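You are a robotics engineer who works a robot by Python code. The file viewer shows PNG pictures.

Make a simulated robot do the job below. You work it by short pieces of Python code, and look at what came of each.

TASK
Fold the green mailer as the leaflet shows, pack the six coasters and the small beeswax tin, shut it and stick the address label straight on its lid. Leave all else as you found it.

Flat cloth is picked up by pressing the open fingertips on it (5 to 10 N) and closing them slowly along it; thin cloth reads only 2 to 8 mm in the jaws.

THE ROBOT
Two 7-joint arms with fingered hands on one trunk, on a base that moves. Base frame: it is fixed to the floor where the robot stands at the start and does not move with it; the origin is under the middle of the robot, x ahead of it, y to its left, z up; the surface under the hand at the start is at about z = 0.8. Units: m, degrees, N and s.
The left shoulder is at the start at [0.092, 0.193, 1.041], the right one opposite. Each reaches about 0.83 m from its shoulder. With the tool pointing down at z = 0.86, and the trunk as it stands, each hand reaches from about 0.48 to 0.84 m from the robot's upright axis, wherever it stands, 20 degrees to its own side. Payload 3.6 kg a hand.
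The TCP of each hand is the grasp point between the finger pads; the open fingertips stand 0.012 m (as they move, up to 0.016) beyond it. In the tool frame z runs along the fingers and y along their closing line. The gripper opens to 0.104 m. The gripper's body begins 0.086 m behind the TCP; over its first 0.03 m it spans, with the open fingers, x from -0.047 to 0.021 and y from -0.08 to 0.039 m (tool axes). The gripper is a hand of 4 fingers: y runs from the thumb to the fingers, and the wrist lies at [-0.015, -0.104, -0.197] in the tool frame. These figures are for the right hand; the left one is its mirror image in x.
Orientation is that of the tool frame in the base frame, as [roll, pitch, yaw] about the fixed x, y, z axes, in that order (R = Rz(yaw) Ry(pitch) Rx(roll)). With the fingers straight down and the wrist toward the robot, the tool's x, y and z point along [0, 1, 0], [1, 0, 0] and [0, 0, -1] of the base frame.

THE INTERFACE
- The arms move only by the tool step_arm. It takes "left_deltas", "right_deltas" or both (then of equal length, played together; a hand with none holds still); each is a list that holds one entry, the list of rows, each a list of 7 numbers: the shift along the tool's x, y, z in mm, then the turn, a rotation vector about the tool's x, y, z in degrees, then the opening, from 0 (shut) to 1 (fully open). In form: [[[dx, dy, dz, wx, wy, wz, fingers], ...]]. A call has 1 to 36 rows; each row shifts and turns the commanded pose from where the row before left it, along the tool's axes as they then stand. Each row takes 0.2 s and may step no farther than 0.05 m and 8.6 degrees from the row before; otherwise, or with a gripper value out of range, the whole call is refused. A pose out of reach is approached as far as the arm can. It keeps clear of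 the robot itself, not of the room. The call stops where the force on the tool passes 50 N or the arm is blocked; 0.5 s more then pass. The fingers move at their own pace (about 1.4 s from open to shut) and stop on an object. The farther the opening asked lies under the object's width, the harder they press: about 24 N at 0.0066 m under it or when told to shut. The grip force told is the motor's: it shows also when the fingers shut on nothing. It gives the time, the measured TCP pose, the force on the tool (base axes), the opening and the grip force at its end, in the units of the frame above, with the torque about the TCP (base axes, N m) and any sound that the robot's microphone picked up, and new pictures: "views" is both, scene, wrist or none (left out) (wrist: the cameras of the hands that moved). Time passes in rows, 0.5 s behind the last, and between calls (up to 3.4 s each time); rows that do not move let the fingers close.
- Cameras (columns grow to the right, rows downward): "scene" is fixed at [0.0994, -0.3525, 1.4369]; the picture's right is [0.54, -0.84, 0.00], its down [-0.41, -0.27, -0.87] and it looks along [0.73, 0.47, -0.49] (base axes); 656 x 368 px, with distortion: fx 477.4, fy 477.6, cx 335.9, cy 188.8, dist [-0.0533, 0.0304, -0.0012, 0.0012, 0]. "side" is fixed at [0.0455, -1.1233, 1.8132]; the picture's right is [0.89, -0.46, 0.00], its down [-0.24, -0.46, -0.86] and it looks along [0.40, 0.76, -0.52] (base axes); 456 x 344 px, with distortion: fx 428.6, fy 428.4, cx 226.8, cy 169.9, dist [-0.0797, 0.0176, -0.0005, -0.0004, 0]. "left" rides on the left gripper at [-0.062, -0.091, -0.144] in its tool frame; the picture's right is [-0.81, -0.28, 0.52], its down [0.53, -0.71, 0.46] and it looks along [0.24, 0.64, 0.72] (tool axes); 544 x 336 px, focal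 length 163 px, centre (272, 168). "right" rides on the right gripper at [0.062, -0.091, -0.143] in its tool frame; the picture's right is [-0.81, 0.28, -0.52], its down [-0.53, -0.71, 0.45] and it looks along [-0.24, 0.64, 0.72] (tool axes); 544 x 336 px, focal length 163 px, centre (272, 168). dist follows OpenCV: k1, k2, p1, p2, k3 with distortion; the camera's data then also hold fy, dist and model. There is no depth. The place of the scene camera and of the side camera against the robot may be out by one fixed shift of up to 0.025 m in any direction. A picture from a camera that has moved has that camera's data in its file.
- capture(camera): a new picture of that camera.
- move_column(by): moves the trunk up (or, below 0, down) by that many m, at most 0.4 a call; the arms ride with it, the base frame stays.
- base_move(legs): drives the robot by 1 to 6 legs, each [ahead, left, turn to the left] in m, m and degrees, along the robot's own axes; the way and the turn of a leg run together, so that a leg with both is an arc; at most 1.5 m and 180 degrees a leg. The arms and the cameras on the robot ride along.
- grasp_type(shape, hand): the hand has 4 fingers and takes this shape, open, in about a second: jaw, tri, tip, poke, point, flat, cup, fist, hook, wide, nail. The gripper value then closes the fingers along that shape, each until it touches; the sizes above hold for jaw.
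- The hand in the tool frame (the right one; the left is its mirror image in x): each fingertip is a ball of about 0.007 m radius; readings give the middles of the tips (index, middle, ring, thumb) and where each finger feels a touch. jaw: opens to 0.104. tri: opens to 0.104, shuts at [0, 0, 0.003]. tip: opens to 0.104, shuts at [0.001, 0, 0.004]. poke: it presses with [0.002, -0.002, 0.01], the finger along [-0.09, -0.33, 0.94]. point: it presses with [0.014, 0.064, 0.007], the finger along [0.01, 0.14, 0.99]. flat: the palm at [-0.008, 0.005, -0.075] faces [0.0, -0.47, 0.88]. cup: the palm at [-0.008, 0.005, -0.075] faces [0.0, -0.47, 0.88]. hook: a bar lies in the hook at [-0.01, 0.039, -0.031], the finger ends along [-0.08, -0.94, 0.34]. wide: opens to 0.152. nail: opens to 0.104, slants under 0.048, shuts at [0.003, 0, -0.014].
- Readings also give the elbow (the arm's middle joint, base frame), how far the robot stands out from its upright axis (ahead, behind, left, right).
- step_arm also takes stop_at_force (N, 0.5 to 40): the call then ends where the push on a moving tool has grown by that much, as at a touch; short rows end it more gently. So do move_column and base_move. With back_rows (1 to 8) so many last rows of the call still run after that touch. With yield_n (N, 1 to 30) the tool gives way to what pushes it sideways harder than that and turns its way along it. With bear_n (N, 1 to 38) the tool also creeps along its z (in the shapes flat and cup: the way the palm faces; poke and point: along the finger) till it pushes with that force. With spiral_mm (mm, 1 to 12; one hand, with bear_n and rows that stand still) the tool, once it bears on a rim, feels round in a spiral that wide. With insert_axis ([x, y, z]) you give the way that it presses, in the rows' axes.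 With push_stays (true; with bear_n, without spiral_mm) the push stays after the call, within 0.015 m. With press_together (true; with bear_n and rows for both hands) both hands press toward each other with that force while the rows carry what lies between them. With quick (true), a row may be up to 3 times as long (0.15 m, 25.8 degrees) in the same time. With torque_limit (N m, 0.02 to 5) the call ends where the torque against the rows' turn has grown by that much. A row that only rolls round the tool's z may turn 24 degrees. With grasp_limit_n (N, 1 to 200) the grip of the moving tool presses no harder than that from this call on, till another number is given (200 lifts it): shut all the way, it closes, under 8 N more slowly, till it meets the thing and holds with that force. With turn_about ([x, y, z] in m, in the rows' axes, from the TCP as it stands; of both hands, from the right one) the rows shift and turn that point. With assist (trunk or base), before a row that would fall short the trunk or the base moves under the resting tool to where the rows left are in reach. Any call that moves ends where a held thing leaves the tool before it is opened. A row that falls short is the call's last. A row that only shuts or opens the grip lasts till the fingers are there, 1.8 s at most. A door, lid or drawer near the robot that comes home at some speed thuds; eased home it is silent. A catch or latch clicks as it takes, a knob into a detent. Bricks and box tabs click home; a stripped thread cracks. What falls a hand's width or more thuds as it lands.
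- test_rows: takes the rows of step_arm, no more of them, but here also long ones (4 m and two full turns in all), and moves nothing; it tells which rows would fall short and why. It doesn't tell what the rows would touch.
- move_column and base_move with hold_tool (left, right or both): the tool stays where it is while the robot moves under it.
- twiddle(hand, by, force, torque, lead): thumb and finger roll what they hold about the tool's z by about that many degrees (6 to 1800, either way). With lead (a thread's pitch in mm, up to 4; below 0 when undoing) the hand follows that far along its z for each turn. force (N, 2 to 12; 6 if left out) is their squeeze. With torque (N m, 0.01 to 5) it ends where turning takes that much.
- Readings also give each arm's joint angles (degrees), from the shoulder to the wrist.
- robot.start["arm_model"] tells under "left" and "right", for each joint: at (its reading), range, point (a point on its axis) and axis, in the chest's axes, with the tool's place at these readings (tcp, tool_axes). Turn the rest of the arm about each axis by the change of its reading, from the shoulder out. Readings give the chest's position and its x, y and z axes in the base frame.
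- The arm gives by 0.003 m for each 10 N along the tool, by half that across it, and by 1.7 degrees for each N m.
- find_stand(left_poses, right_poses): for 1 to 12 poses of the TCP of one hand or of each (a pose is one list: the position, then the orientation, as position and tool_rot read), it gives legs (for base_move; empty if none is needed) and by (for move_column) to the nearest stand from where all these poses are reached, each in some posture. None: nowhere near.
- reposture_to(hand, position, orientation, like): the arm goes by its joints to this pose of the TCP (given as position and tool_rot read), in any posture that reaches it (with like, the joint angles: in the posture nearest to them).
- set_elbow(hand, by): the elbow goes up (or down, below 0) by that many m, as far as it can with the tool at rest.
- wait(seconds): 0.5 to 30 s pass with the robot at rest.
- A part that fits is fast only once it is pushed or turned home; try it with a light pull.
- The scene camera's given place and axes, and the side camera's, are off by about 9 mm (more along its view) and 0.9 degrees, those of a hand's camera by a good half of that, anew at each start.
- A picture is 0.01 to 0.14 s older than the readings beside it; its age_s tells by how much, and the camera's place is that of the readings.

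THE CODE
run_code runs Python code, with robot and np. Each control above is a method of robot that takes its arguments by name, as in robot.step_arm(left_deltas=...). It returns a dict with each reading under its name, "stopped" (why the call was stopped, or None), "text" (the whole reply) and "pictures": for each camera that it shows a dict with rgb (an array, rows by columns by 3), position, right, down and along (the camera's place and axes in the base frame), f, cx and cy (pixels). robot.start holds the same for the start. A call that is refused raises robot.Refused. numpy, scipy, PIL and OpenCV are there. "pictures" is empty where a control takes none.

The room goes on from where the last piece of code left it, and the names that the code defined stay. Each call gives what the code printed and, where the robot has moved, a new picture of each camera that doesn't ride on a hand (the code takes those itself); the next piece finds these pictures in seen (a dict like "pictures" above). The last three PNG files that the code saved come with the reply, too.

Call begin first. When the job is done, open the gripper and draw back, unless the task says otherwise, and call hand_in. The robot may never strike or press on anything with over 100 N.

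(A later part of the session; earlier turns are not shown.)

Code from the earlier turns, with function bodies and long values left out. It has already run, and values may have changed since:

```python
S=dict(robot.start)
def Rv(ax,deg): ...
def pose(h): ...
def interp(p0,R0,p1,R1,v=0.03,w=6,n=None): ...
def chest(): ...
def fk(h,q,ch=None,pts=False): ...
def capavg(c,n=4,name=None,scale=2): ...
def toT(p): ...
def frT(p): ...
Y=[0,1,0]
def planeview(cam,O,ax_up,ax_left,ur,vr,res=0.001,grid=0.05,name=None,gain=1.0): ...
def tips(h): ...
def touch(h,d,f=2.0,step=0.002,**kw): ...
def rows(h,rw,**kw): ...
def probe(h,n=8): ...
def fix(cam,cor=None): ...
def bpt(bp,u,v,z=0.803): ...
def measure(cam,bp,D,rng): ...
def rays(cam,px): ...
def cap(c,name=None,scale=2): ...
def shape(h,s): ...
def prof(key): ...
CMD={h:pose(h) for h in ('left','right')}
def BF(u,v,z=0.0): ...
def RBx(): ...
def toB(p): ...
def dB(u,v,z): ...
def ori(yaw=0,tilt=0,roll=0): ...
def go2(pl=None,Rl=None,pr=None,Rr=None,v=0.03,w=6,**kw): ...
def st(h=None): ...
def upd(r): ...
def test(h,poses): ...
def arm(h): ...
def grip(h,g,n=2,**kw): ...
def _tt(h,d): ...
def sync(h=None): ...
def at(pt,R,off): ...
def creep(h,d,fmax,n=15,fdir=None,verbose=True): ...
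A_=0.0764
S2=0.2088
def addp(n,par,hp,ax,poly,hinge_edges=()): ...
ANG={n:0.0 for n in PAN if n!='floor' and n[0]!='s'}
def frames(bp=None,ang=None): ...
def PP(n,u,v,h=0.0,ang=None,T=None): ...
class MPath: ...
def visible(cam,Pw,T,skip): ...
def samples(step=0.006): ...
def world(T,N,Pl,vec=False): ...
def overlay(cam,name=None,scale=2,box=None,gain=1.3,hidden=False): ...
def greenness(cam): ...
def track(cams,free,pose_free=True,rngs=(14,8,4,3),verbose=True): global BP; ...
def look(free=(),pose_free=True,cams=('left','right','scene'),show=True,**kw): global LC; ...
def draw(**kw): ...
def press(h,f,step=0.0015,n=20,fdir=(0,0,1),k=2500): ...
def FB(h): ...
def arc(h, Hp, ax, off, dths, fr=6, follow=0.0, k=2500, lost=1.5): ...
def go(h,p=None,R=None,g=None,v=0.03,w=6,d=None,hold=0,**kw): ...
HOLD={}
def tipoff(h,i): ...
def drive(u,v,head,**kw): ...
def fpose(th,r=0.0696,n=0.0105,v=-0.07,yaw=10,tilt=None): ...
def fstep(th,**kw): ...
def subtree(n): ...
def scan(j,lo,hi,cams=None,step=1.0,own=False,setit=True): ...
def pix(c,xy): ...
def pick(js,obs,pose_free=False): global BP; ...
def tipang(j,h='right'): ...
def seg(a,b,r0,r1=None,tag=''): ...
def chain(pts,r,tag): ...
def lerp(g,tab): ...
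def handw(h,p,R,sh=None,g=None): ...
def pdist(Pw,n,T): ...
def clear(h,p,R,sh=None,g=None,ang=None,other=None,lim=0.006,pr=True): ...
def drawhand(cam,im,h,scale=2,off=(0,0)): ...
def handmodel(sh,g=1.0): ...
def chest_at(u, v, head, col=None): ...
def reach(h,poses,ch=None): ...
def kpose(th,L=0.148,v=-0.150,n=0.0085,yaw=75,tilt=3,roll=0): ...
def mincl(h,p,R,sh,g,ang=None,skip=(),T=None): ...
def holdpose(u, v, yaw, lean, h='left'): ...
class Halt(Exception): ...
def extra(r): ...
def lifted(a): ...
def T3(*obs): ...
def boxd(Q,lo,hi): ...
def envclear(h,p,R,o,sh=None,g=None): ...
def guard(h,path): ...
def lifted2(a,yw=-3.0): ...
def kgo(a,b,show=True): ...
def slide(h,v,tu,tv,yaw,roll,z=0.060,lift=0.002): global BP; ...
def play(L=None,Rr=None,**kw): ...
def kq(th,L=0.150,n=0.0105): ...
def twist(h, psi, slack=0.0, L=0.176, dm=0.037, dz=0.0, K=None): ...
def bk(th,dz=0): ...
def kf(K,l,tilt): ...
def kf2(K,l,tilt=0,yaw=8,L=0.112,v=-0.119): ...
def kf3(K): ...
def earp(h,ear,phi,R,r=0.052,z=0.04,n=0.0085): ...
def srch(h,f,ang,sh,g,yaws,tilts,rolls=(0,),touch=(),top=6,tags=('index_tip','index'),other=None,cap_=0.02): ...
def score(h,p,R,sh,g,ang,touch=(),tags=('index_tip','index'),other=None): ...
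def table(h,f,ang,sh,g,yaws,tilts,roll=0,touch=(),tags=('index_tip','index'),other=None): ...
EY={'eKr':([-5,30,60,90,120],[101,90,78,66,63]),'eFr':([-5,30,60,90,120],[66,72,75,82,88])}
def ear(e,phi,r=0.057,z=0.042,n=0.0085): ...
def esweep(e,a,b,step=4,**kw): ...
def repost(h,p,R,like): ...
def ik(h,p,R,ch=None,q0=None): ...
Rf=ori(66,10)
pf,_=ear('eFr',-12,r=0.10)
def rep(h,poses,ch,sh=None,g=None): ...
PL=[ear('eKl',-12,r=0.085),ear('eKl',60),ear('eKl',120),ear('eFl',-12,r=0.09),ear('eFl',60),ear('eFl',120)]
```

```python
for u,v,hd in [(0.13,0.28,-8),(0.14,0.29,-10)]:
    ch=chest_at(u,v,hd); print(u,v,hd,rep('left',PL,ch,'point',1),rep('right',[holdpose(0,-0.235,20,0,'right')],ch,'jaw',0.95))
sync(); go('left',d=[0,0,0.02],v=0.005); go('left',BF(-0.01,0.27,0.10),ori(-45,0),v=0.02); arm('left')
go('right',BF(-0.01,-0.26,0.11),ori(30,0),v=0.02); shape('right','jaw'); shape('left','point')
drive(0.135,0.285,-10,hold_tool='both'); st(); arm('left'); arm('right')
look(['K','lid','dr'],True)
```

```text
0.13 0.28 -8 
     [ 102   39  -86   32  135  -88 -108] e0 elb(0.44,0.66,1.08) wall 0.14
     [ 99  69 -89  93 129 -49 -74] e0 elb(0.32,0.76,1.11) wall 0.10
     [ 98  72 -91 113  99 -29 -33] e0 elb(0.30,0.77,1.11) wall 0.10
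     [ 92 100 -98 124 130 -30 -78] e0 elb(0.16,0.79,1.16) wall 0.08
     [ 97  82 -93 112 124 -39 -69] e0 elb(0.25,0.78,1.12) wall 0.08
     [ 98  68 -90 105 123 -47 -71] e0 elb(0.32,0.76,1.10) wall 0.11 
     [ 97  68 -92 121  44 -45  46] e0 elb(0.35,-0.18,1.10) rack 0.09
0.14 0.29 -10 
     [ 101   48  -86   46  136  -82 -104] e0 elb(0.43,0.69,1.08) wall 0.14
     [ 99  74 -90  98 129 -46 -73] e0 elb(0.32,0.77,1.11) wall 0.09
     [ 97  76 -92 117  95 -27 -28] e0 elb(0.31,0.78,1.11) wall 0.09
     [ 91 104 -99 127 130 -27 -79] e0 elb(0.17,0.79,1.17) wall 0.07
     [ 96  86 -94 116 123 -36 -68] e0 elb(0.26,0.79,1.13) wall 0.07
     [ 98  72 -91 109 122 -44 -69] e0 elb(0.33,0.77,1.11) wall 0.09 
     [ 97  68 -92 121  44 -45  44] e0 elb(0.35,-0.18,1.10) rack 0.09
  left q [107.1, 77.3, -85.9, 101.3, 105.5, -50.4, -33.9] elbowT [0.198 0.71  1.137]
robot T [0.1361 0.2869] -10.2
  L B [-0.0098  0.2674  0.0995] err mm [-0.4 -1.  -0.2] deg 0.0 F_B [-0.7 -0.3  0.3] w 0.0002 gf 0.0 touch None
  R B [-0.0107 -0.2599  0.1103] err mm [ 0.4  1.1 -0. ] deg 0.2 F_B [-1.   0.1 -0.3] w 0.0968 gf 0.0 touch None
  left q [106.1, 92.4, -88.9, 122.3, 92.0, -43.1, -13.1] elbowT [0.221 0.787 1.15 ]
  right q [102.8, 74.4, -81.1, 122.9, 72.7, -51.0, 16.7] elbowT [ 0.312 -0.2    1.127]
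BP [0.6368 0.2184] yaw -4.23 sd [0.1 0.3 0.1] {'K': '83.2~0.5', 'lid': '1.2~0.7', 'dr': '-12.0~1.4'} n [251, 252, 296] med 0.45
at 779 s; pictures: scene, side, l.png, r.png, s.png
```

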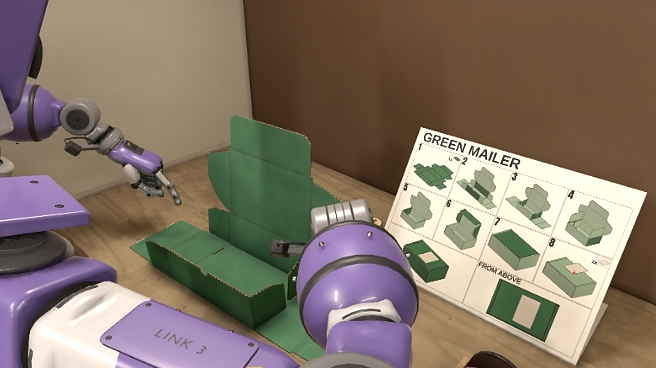

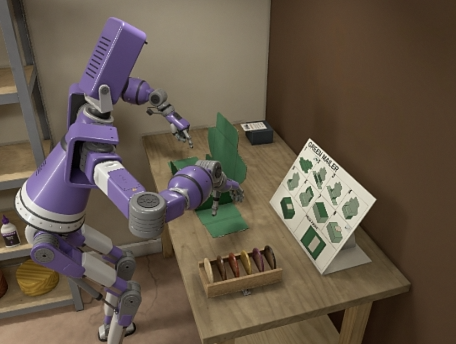

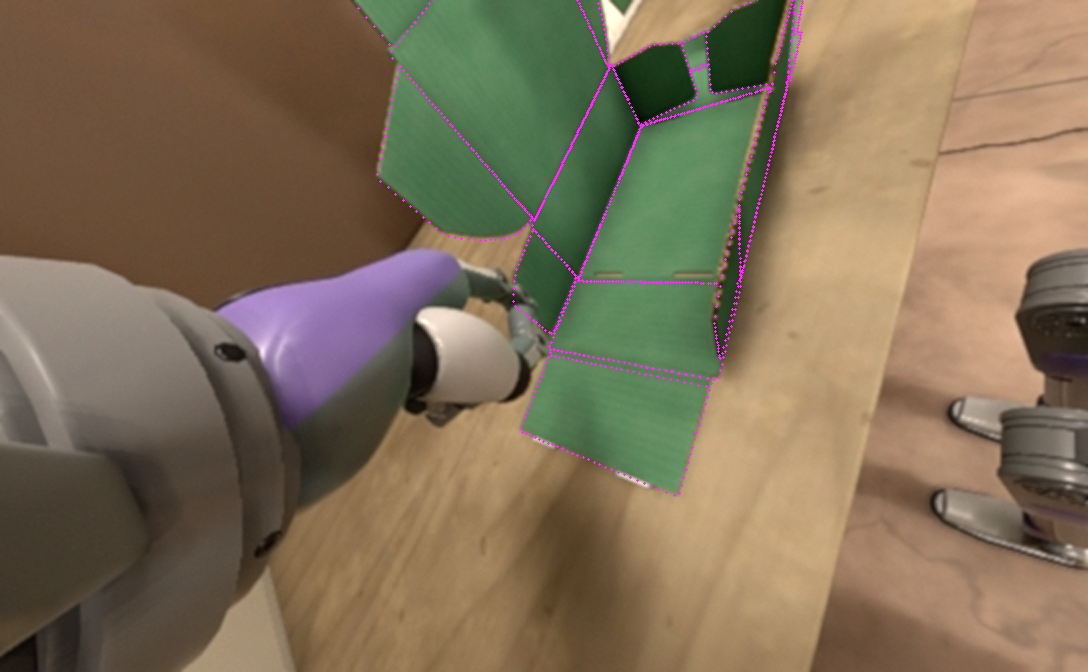

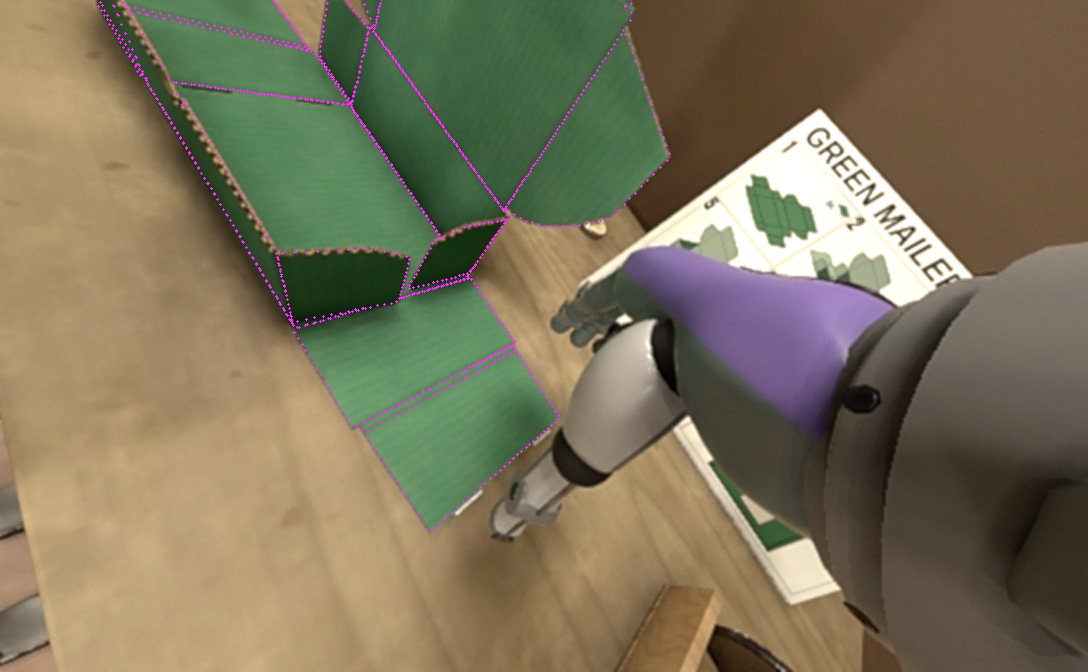

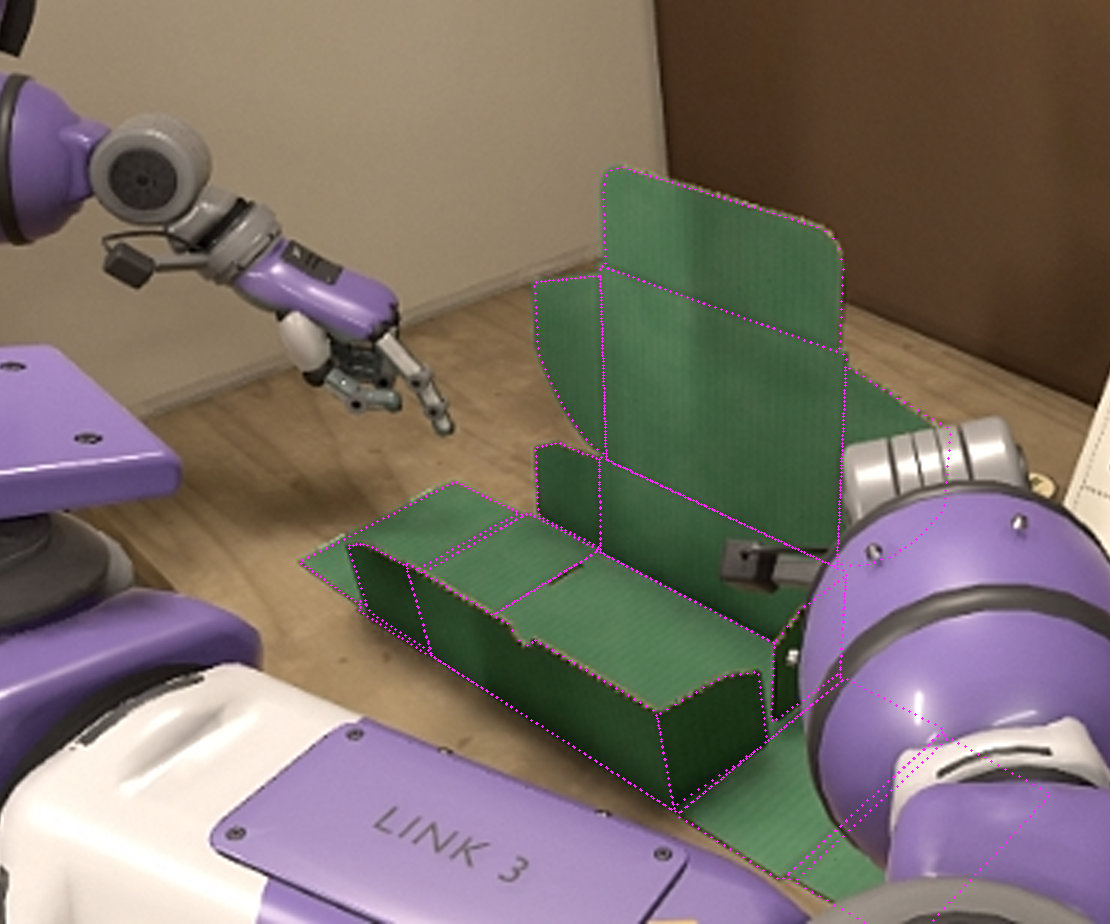

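```python
def holdon(h,p,R,f=15,g=0.95):
    go(h,p+[0,0,0.025],R,g=g,v=0.02); go(h,p+[0,0,0.002],R,v=0.006,hold=2); press(h,f)
p,R=holdpose(0,-0.225,12,0,'right'); clear('right',p,R,g=0.95,lim=0.01)
holdon('right',p,R)
pa,Ra=earp('left','eKl',-12,ori(-93,8),0.088,0.036)
pb=BF(0.085,0.29,0.07)
for a,b in [(CMD['left'],(pb,Ra)),((pb,Ra),(pa,Ra)),((pa,Ra),ear('eKl',-10,z=0.034))]:
    for q in interp(*a,*b,0.02,10): 
        s=clear('left',q[0],q[1],lim=0.012,pr=False)
        if s: print(s)
    print('--')
print(rep('left',[(pb,Ra),(pa,Ra),ear('eKl',-10,z=0.034)],None))
for phi in [0,30,60,90,120]: clear('left',*ear('eKl',phi,z=0.032),ang={'eKl':phi},lim=0.012)
```

```text
middle/ir:-1 index/sr:0 thumb/ir:0 middle_tip/ir:0 index/ir:0 index/or:1 index_tip/sr:1 index_tip/ir:1 middle/table:1 index_tip/or:2 thumb_tip/ir:2 middle_tip/table:2 index/table:2 ring/ir:3 thumb/table:3 index_tip/table:3 ring_tip/ir:4 thumb_tip/table:4 ring/table:5 ring_tip/table:6 middle/sr:8 middle_tip/sr:10
  R B [ 0.0017 -0.2243  0.013 ] err mm [1.7 0.7 7.8] deg 1.4 F_B [-3.6 -1.3 15.4] w 0.0919 gf 0.1 touch [None, [-0.0087, 0.0591, 0.0119], None, [0.0028, -0.0615, 0.0088]]
--
--
index/eKl:8 index_tip/eKl:9
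--

     [103  62 -86  65 134 -78 -95] e0 elb(0.37,0.74,1.11) wall 0.11
     [ 101   50  -87   48  135  -78 -101] e0 elb(0.42,0.70,1.09) wall 0.14
     [ 100   47  -87   49  136  -78 -102] e0 elb(0.43,0.69,1.08) block 0.16
    index/eKl:-2 index_tip/eKl:-1
    index_tip/eKl:-1 index/eKl:-1
    index_tip/eKl:-1 index/eKl:-1
    index/eKl:-1 index_tip/eKl:0
    index_tip/eKl:0 index/eKl:0
at 790 s; pictures: scene, side
```

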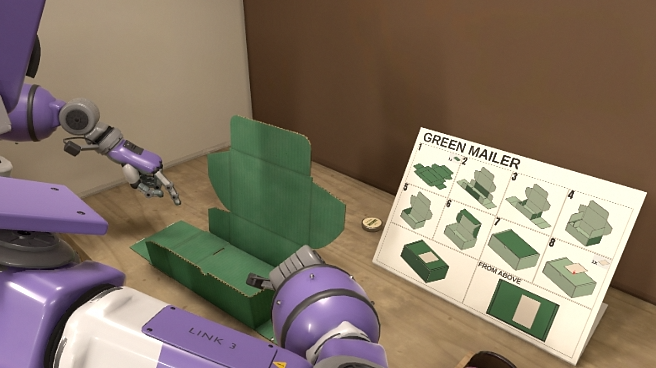

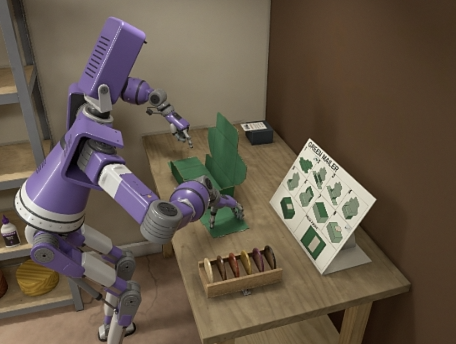

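```python
go('left',pb,Ra,v=0.02); go('left',pa,Ra,v=0.012); go('left',*ear('eKl',-10,z=0.032),v=0.012,hold=1); arm('left')
ANG['K']=86
esweep('eKl',-10,60,3.5,z=0.030); esweep('eKl',60,118,3.5,z=0.028); esweep('eKl',118,65,5,z=0.028); ANG['eKl']=86; ANG['K']=83
pf,Rf=ear('eFl',-12,r=0.095,z=0.034)
go('left',d=RBx()@np.array([-0.01,0.06,0.01]),v=0.02)
look(['K','lid'],False); st()
print(rep('left',[(pf,Rf)],None))
```

```text
left q [98.4, 47.3, -83.4, 48.9, 133.4, -79.0, -101.4] elbowT [0.428 0.684 1.075]
  L B [0.0353 0.2176 0.0251] err mm [1.4 0.2 0.6] deg 0.4 F_B [ 0.6  0.8 -0.2] w 0.0962 gf 0.1 touch [[-0.0178, 0.0677, 0.0052], None, None, None]
  L B [0.0086 0.1616 0.0238] err mm [0.5 1.4 0.7] deg 0.1 F_B [-0.1  1.1 -0.1] w 0.0962 gf 0.1 touch [[-0.0099, 0.0691, 0.0051], None, None, None]
  L B [0.0287 0.2128 0.0219] err mm [ 0.2 -0.5 -0.8] deg 0.4 F_B [-0.2  0.4  0.3] w 0.0001 gf 0.0 touch None
BP [0.6368 0.2184] yaw -4.23 sd [31.6 31.6 31.6] {'K': '87.3~0.4', 'lid': '-2.4~0.7'} n [238, 91, 288] med 0.76
  L B [0.0194 0.2729 0.0328] err mm [ 0.8 -0.4  0.1] deg 0.5 F_B [ 0.4  0.1 -0.3] w 0.0001 gf 0.1 touch None
  R B [ 0.0013 -0.2243  0.0131] err mm [1.3 0.7 7.9] deg 1.3 F_B [-1.9  0.6 16. ] w 0.091 gf 0.0 touch [None, [-0.0102, 0.0598, 0.0113], None, [0.0047, -0.0596, 0.0091]]

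     [  90  103 -100  124  135  -28  -84] e0 elb(0.17,0.79,1.17) wall 0.08
at 813 s; pictures: scene, side, l.png, r.png, s.png
```

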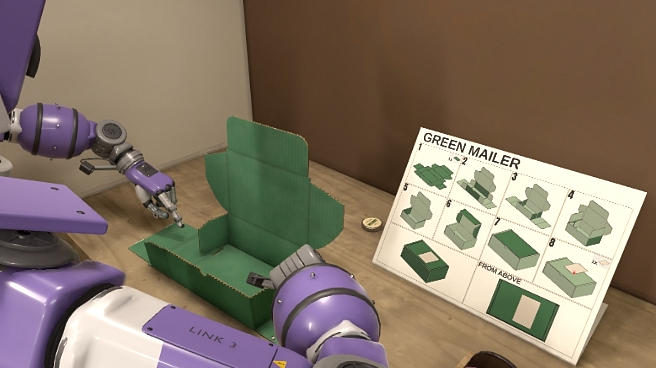

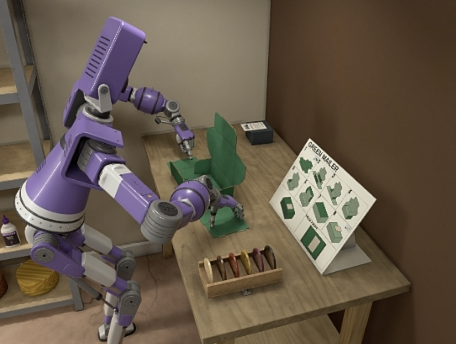

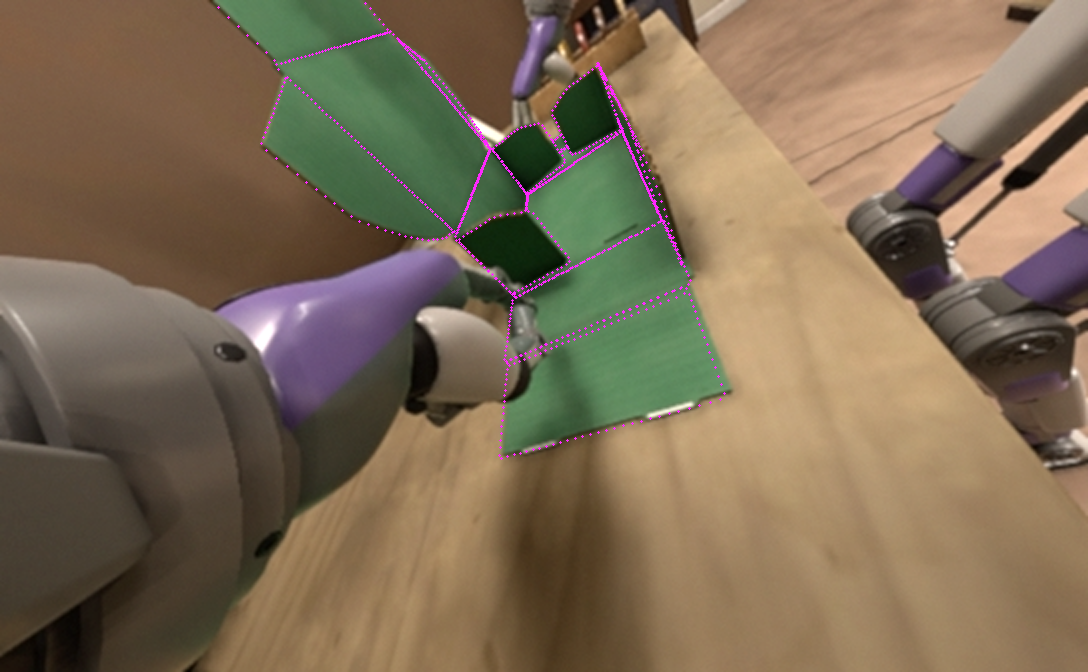

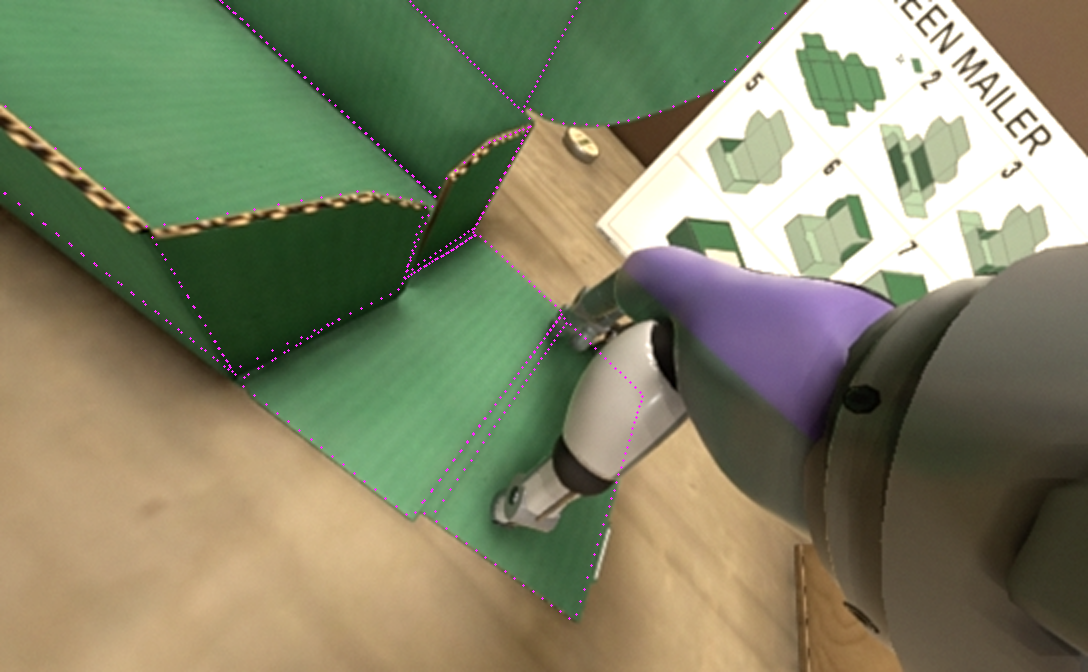

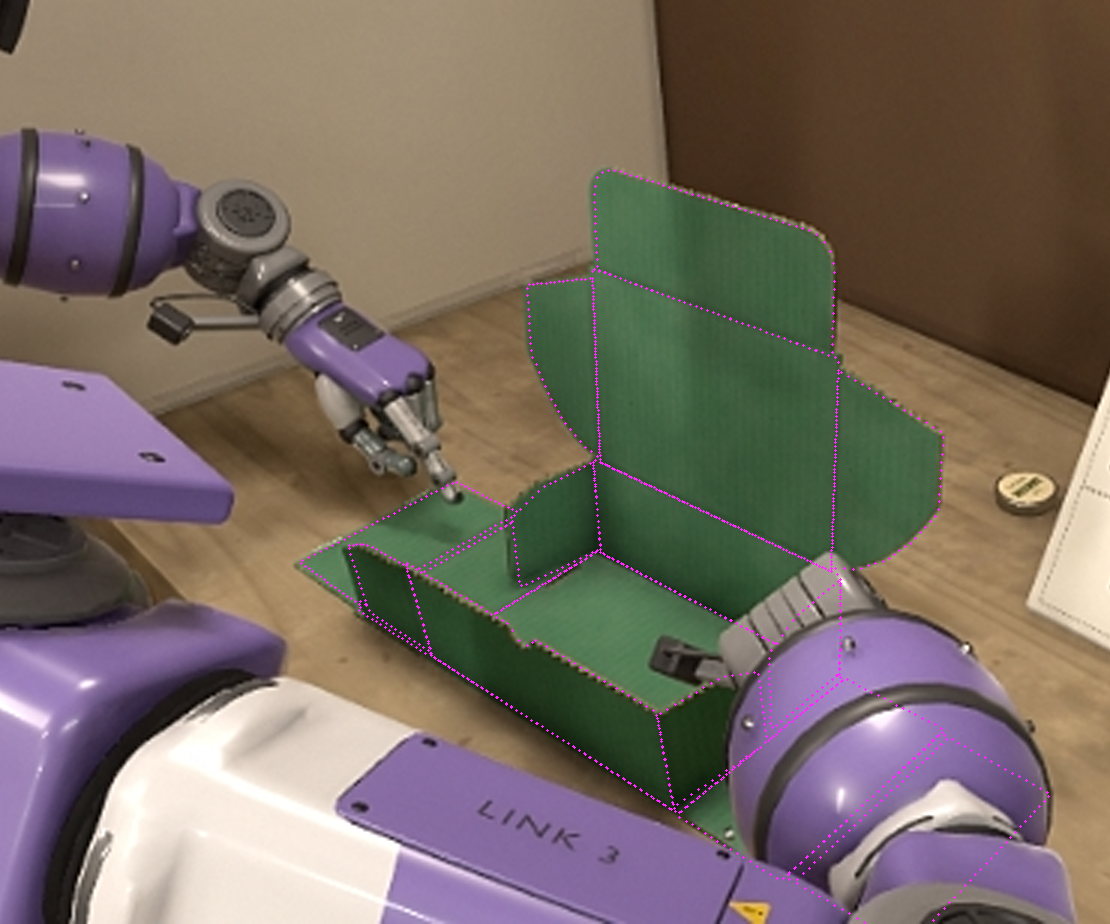

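```python
track(list(LC.values()),['K','lid','dl'],True)
pf,Rf=ear('eFl',-12,r=0.095,z=0.034)
go('left',BF(-0.03,0.28,0.04),Rf,v=0.02); 
for q in interp(*CMD['left'],pf,Rf,0.015,6): clear('left',q[0],q[1],lim=0.012)
go('left',pf,Rf,v=0.015); go('left',*ear('eFl',-10,z=0.03),v=0.012,hold=1); arm('left')
esweep('eFl',-10,60,3.5,z=0.028); esweep('eFl',60,121,3.5,z=0.027); esweep('eFl',121,65,5,z=0.027); ANG['eFl']=86
go('left',d=RBx()@np.array([0.02,0.06,0.04]),v=0.02)
look(['K','lid'],True); st()
```

```text
BP [0.635  0.2178] yaw -3.93 sd [0.1 0.2 0. ] {'K': '85.7~0.6', 'lid': '-0.6~0.9', 'dl': '-0.2~0.6'} n [210, 123, 288] med 0.52
    
    
    
    
    
    
    
  left q [83.8, 98.2, -94.2, 127.6, 123.1, -20.7, -70.3] elbowT [0.193 0.789 1.163]
  L B [-0.0348  0.217   0.023 ] err mm [ 1.2 -0.3  0.9] deg 0.4 F_B [-0.6  1.1 -0.6] w 0.096 gf 0.0 touch [[-0.0099, 0.0689, 0.0051], None, None, None]
  L B [-0.0127  0.1567  0.021 ] err mm [ 0.6 -1.7 -0.6] deg 0.5 F_B [0.6 0.7 0.1] w 0.096 gf 0.1 touch [[-0.0182, 0.0684, 0.0056], None, None, None]
  L B [-0.033   0.2132  0.0222] err mm [-1.2 -0.1  0.9] deg 0.5 F_B [0.2 0.2 0. ] w 0.096 gf 0.1 touch None
BP [0.6369 0.2178] yaw -4.35 sd [0.1 0.3 0. ] {'K': '85.7~0.7', 'lid': '-0.9~1.0'} n [262, 124, 282] med 0.51
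  L B [-0.016   0.2709  0.0618] err mm [-0.3 -2.2  0.5] deg 0.5 F_B [-0.3 -0.2 -0.3] w 0.096 gf 0.2 touch None
  R B [ 0.0021 -0.2242  0.013 ] err mm [1.7 0.2 7.8] deg 1.1 F_B [-1.1 -0.9 16.1] w 0.0906 gf 0.1 touch [None, [-0.0089, 0.0593, 0.0112], None, [0.0039, -0.0598, 0.0085]]
at 836 s; pictures: scene, side, l.png, r.png, s.png
```

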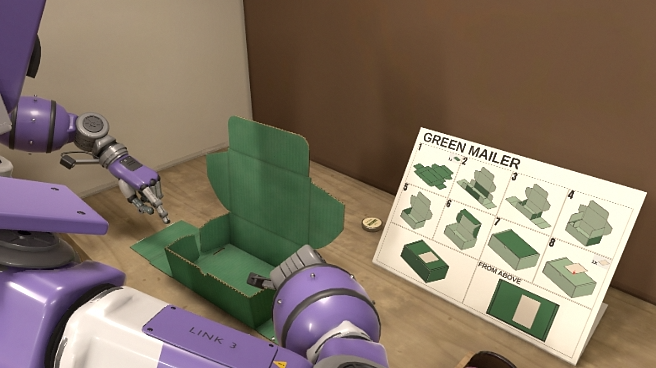

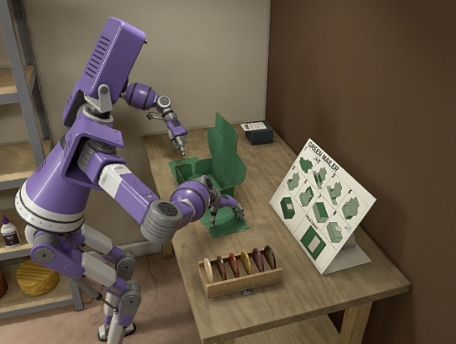

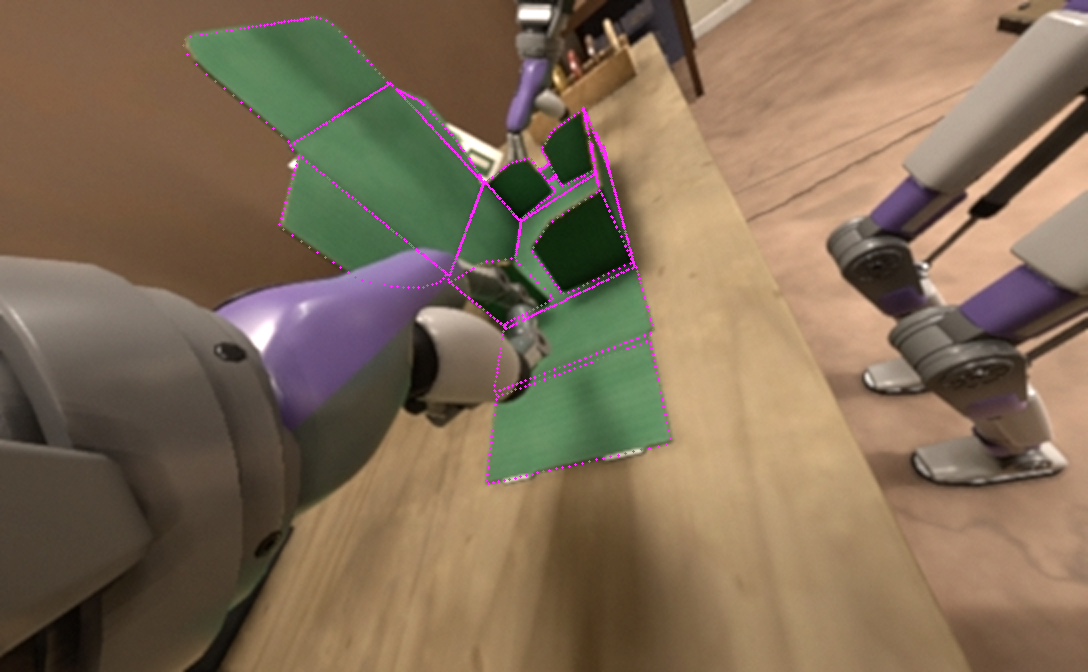

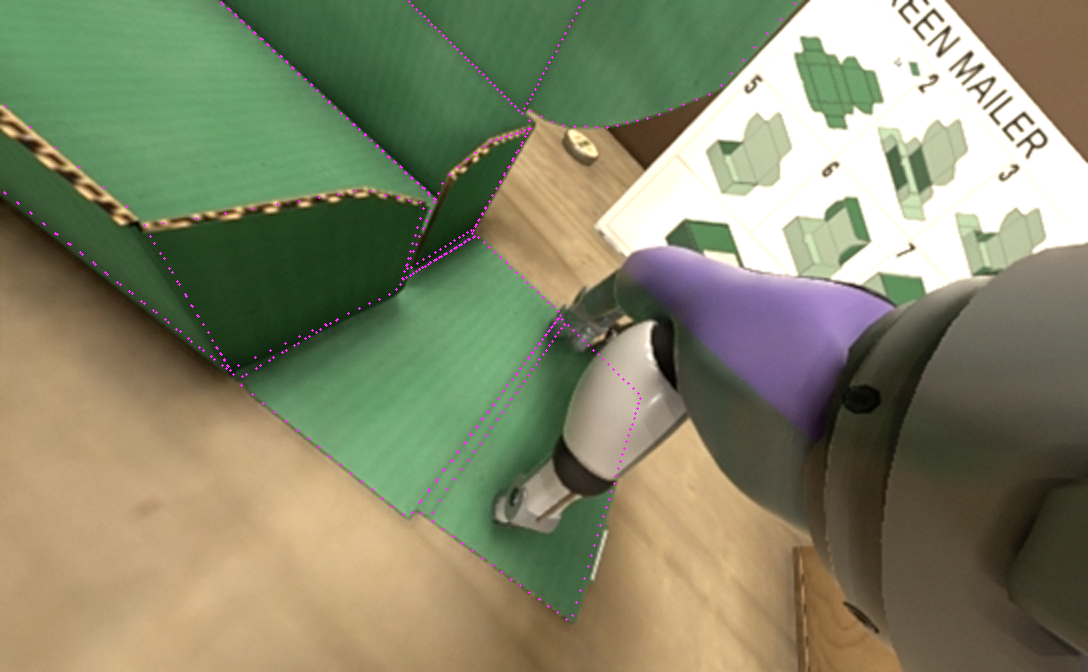

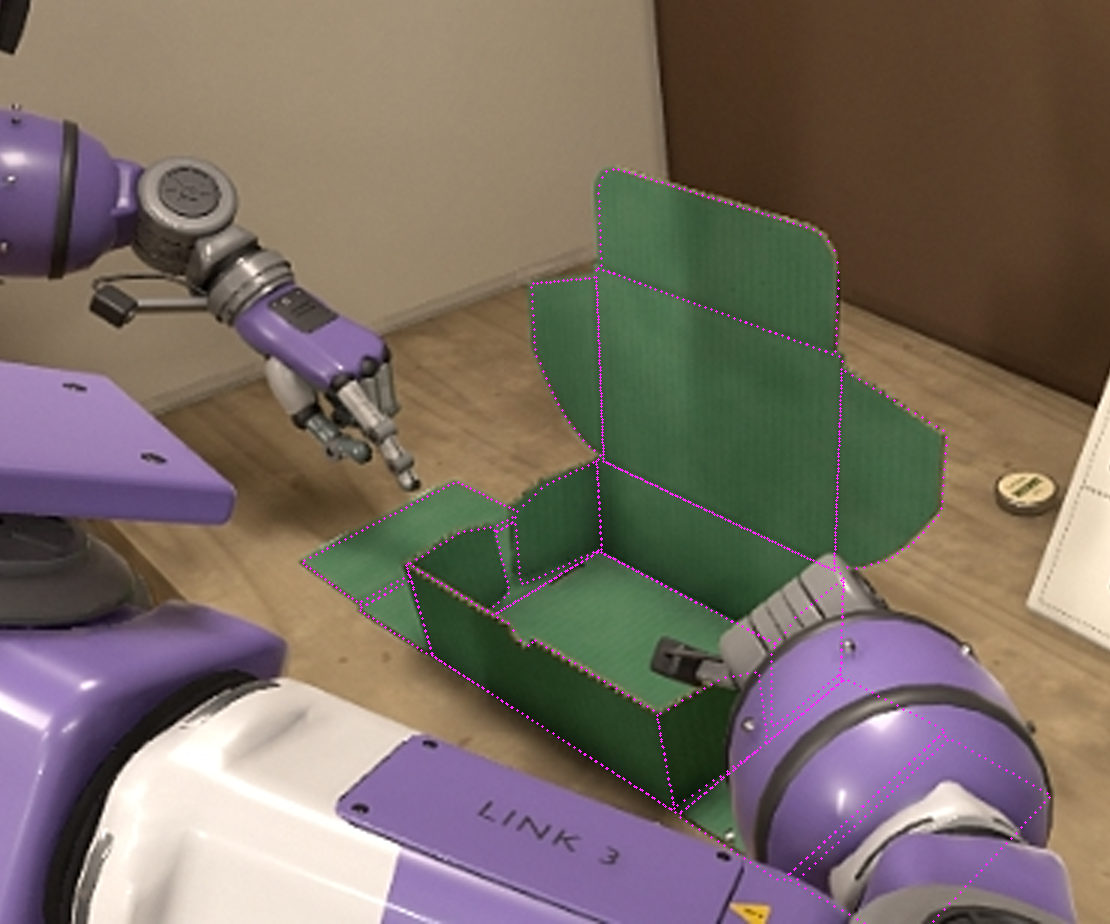

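```python
TBh={'left':np.array([-0.0007,-0.0308,-0.0148]),'right':np.array([0.0007,-0.0308,-0.0148])}
def hookp(h,th,rho,u,r,yaw,tilt,n=0.0085,roll=0):
    s='l' if h=='left' else 'r'; sv=1 if h=='left' else -1
    an=dict(ANG); an['o'+s]=th; an['i'+s]=rho; R=ori(-sv*yaw,tilt,roll)
    return at(PP('i'+s,u,sv*(S2+r),-n,ang=an),R,TBh[h]),R
def pitched(p,R,a):
    c=BF(A_,0,0); Q=Rv(RBx()@Y,a); return c+Q@(p-c),Q@R
def fpinch(v,z=0.06):
    return BF(-A_-z*np.cos(np.radians(ANG['F'])),v,z),ori(0,ANG['F']-90)
ch=None
for v in [-0.05,0.04]:
    print('pinch',v,rep('right',[fpinch(v),pitched(*fpinch(v),12)],ch,'jaw',0.3))
print('floor',rep('right',[(BF(0,-0.055,0.0135),ori(y,0)) for y in (0,20)],ch,'jaw',0.7))
for y in (0,20): clear('right',BF(0,-0.055,0.0135),ori(y,0),'jaw',0.7,lim=0.015)
HP=[(7,0,-0.055,0.07,70,25),(25,10,-0.045,0.068,72,20),(50,12,-0.03,0.064,75,10),(75,12,-0.02,0.06,78,0),(90,12,-0.02,0.06,80,0),(90,50,-0.02,0.06,80,0)]
print(rep('left',[hookp('left',*a) for a in HP],ch,'nail',0.45))
for a in HP: clear('left',*hookp('left',*a),'nail',0.45,ang={'ol':a[0],'il':a[1]},other=handw('right',BF(0,-0.055,0.0135),ori(0,0),'jaw',0.7),lim=0.012)
```

```text
pinch -0.05 
     [ 98  30 -92 135  35 -98  95] e0 elb(0.47,-0.04,1.05) rack 0.11
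     [105  30 -86 126  57 -94  88] e0 elb(0.48,-0.04,1.09) rack 0.14
pinch 0.04 
     [  98   12  -92  124   36 -104  100] e0 elb(0.50,0.06,1.04) rack 0.16
     [105  12 -87 115  57 -98  94] e0 elb(0.51,0.05,1.08) rack 0.19
floor 
     [ 95  30 -93 119  28 -84  87] e0 elb(0.46,-0.04,1.04) rack 0.10
     [ 96  36 -93 119  32 -67  67] e0 elb(0.45,-0.07,1.05) rack 0.09
    middle/floor:-1 thumb/floor:0 middle_tip/floor:0 index/floor:0 index_tip/floor:1 middle/table:1 thumb_tip/floor:2 middle_tip/table:2 index/table:2 ring/floor:3 thumb/table:3 index_tip/table:3 ring_tip/floor:4 thumb_tip/table:4 ring/table:5 ring_tip/table:6 middle/K:11
    middle/floor:-1 thumb/floor:0 middle_tip/floor:0 index/floor:0 index_tip/floor:1 middle/table:1 thumb_tip/floor:2 middle_tip/table:2 index/table:2 ring/floor:3 thumb/table:3 index_tip/table:3 ring_tip/floor:4 thumb_tip/table:4 ring/table:5 ring_tip/table:6 middle/K:11 ring/K:12

     [  24   85  -32  104  161  -39 -110] e0 elb(0.23,0.79,1.11) wall 0.08
     [ 96  90 -94 112 147 -37 -88] e0 elb(0.23,0.79,1.14) wall 0.08
     [103  83 -86 119 118 -44 -51] e0 elb(0.27,0.78,1.14) wall 0.08
     [108  69 -82 120 101 -56 -26] e0 elb(0.34,0.76,1.13) wall 0.11
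     [108  63 -81 120  97 -56 -21] e0 elb(0.37,0.74,1.13) wall 0.13
     [107  56 -83 120  91 -55 -14] e0 elb(0.40,0.72,1.12) wall 0.15
    thumb/table:-2 thumb/il:-1 thumb_tip/il:1 thumb_tip/table:5 curl/il:12
    thumb/il:-1 thumb_tip/il:0
    thumb/il:-1 thumb_tip/il:0 curl/il:11
    thumb/il:-2 thumb_tip/il:0 curl/il:8
    thumb/il:-2 thumb_tip/il:0 curl/il:6
    thumb/il:-2 thumb_tip/il:-1 curl/il:6
at 836 s; pictures: none, as the robot has not moved
```

```python
sync(); go('right',d=[0,0,0.02],v=0.005); go('right',BF(-0.02,-0.22,0.13),ori(5,0),v=0.025)
go('left',BF(-0.045,0.30,0.06),ori(-70,15),v=0.02); shape('left','nail'); grip('left',0.45,3)
look(['K','lid'],True,show=False)
Pp,Rp=fpinch(-0.04)
go('right',Pp+[0,0,0.07],Rp,g=0.4,v=0.025); arm('right'); go('right',Pp,Rp,v=0.012,hold=1); st('right')
grip('right',0.0,3,grasp_limit_n=200); st('right'); HOLD['right']=True
play(Rr=[pitched(Pp,Rp,a) for a in np.linspace(0,14,11)[1:]]+[pitched(Pp,Rp,14)]*2); st()
look(None)
```

```text
BP [0.6373 0.2186] yaw -4.23 sd [0.2 0.3 0.1] {'K': '84.1~0.6', 'lid': '1.4~0.8'} n [286, 165, 221] med 0.47
  right q [107.2, 26.8, -84.5, 137.6, 49.1, -104.0, 97.2] elbowT [ 0.492 -0.025  1.096]
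  R B [-0.0803 -0.04    0.0597] err mm [-0.2 -0.  -0.3] deg 0.2 F_B [1.2 0.4 0. ] w 0.0414 gf 0.1 touch None
  R B [-0.0802 -0.0398  0.0599] err mm [-0.1  0.2 -0.1] deg 0.4 F_B [-0.   0.   0.2] w 0.0 gf 24.7 touch [[0.0053, -0.0017, 0.0047], [-0.01, -0.0023, 0.0054], [-0.0265, -0.0031, 0.0001], [-0.0006, -0.0051, 0.0022]]
  L B [-0.0453  0.2989  0.0593] err mm [-0.6 -0.4 -0.7] deg 0.2 F_B [0.3 0.5 0.1] w 0.0466 gf 0.1 touch None
  R B [-0.0598 -0.0395  0.096 ] err mm [ 1.1  0.5 -0.1] deg 0.1 F_B [ 0.   0.4 -0. ] w 0.0 gf 24.1 touch [[0.005, -0.0011, 0.0042], [-0.0119, -0.0015, 0.0049], [-0.0267, -0.0027, -0.0003], [-0.0009, -0.0037, 0.0017]]
at 855 s; pictures: scene, side, l.png, r.png, s.png
```

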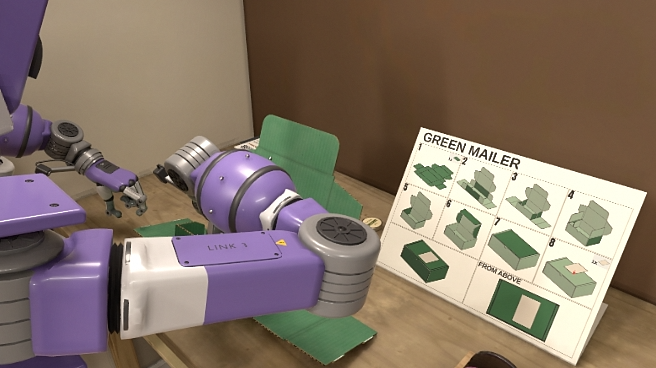

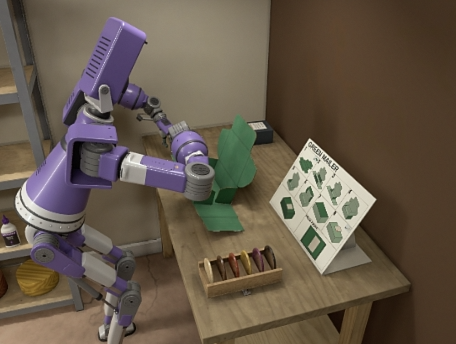

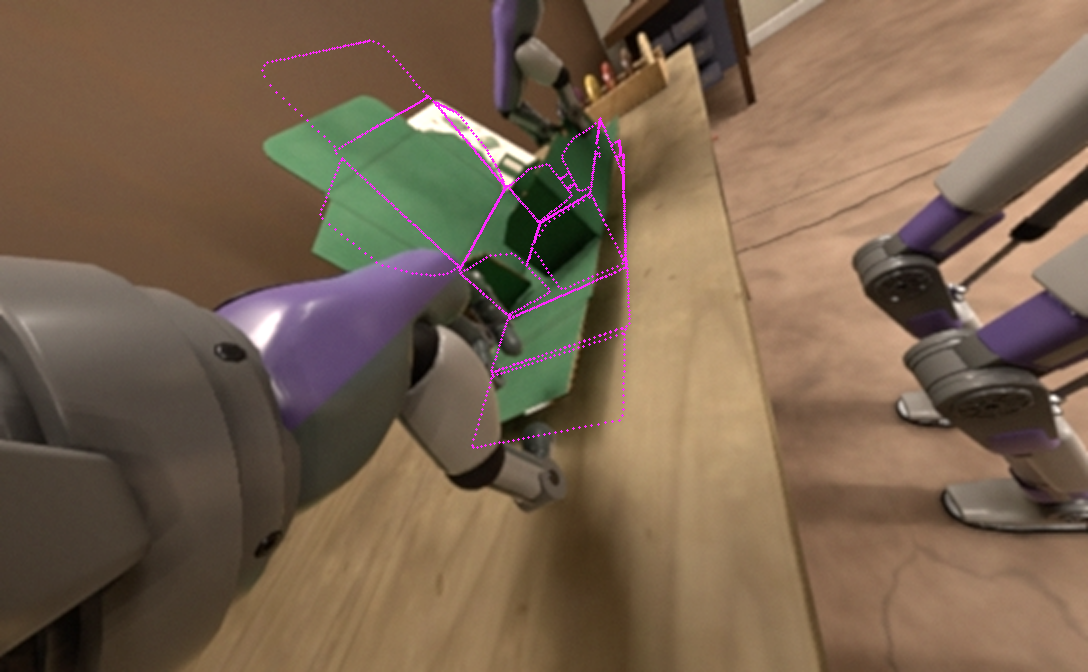

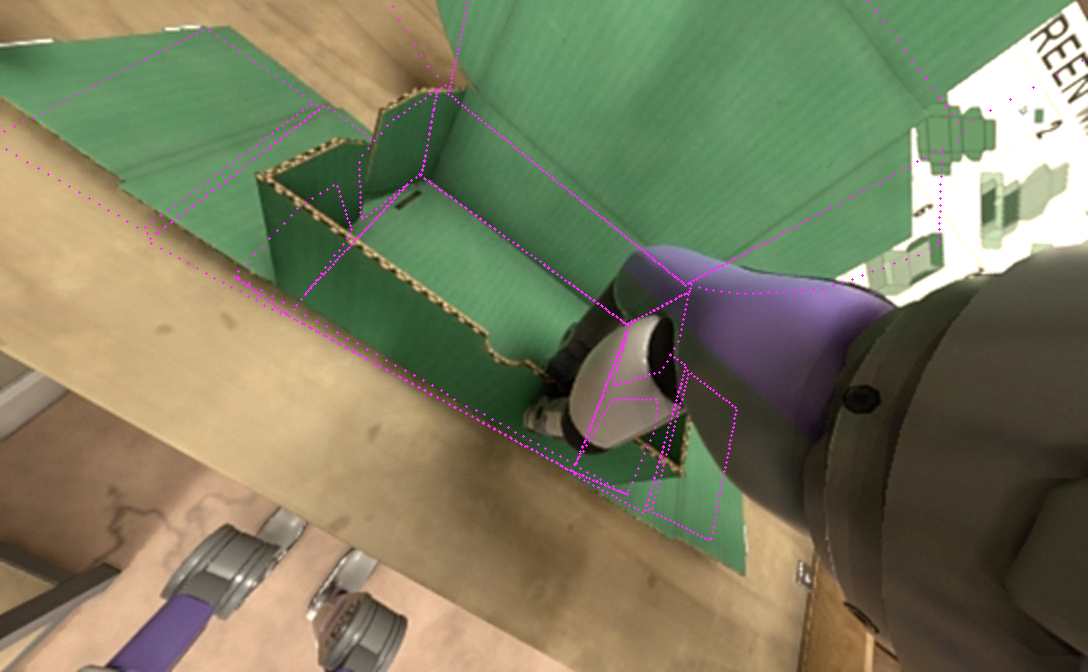

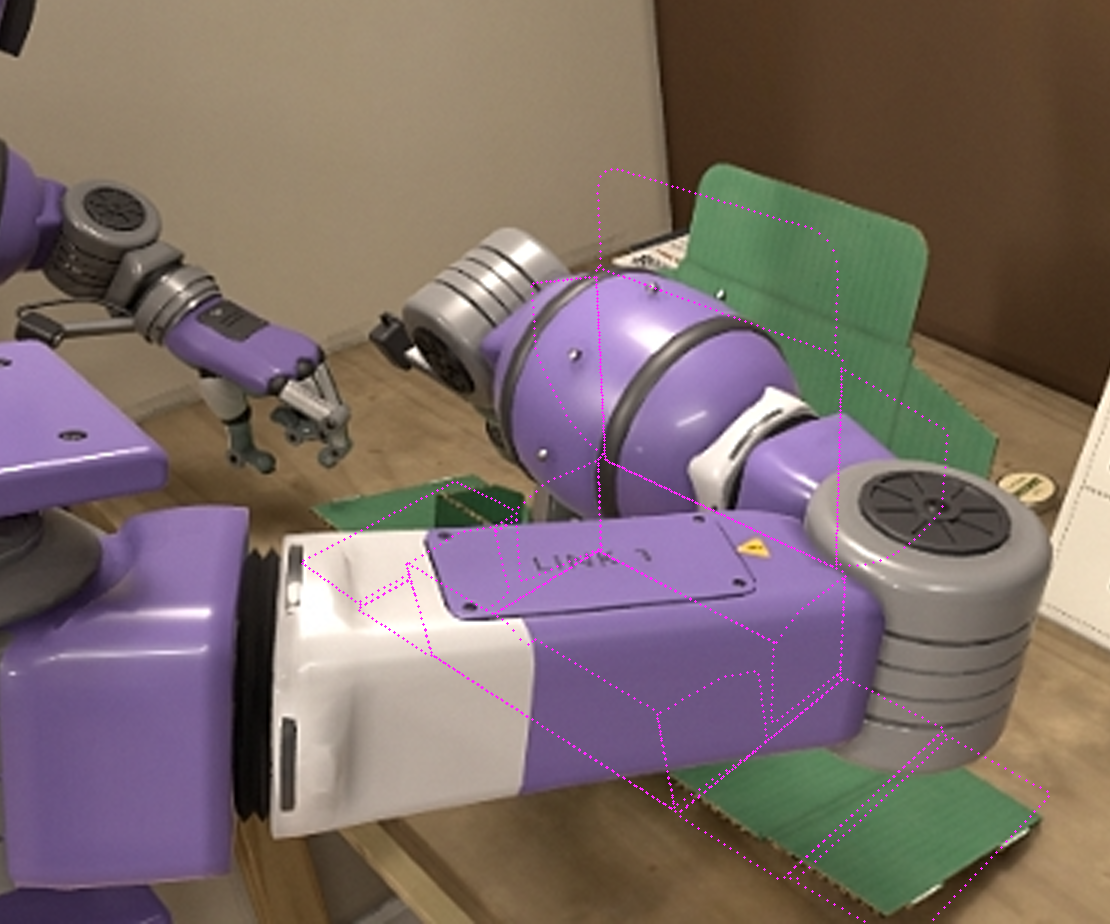

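```python
print(T3(('left',(568,392)),('scene',(313,510))))
print(T3(('right',(228,25)),('scene',(472,476))))
print(T3(('left',(538,407)),('right',(22,43))))
print(S['left_fingertips'])
```

```text
(array([-0.0523,  0.2845,  0.0389]), [0.07, 0.05])
(array([0.0846, 0.2818, 0.0014]), [0.2, 0.12])
(array([-0.0248,  0.2858,  0.0332]), [0.15, 0.2])
[[-0.0013, 0.0306, -0.0137], [0.0098, -0.0038, -0.0467], [0.0252, -0.007, -0.0553], [-0.0011, -0.0313, -0.015]]
at 855 s; pictures: none, as the robot has not moved
```

```python
Rh=ori(-78,27)
go('left',at(BF(-0.036,0.312,0.045),Rh,TBh['left']),Rh,v=0.012); go('left',at(BF(-0.036,0.312,0.0195),Rh,TBh['left']),Rh,v=0.008,hold=1); st('left')
go('left',at(BF(-0.036,0.274,0.0195),Rh,TBh['left']),Rh,v=0.008,hold=2); st('left'); arm('left')
play(Rr=[pitched(Pp,Rp,a) for a in np.linspace(14,9,5)[1:]]+[pitched(Pp,Rp,9)]*2); st()
look(None)
```

```text
L B [-0.0274  0.279   0.021 ] err mm [0.8 0.3 0.7] deg 0.4 F_B [ 0.3 -0.2 -0.7] w 0.0466 gf 0.1 touch None
  L B [-0.0282  0.2412  0.0199] err mm [ 0.   0.4 -0.4] deg 0.4 F_B [-0.3  0.2  0.3] w 0.0466 gf 0.0 touch None
  left q [77.2, 82.9, -82.8, 96.7, 162.8, -48.1, -112.3] elbowT [0.264 0.781 1.116]
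  L B [-0.0282  0.2411  0.0198] err mm [ 0.   0.3 -0.5] deg 0.4 F_B [-0.  -0.   0.1] w 0.0465 gf 0.1 touch None
  R B [-0.0698 -0.0401  0.0861] err mm [-1.  -0.1  2.4] deg 0.3 F_B [ 0.2  0.2 -0.2] w 0.0 gf 23.6 touch [[0.0058, -0.0008, 0.0037], [-0.0123, -0.0018, 0.0039], [-0.0284, -0.0024, -0.0001], [-0.0001, -0.0038, 0.0013]]
at 861 s; pictures: scene, side, l.png, r.png, s.png
```

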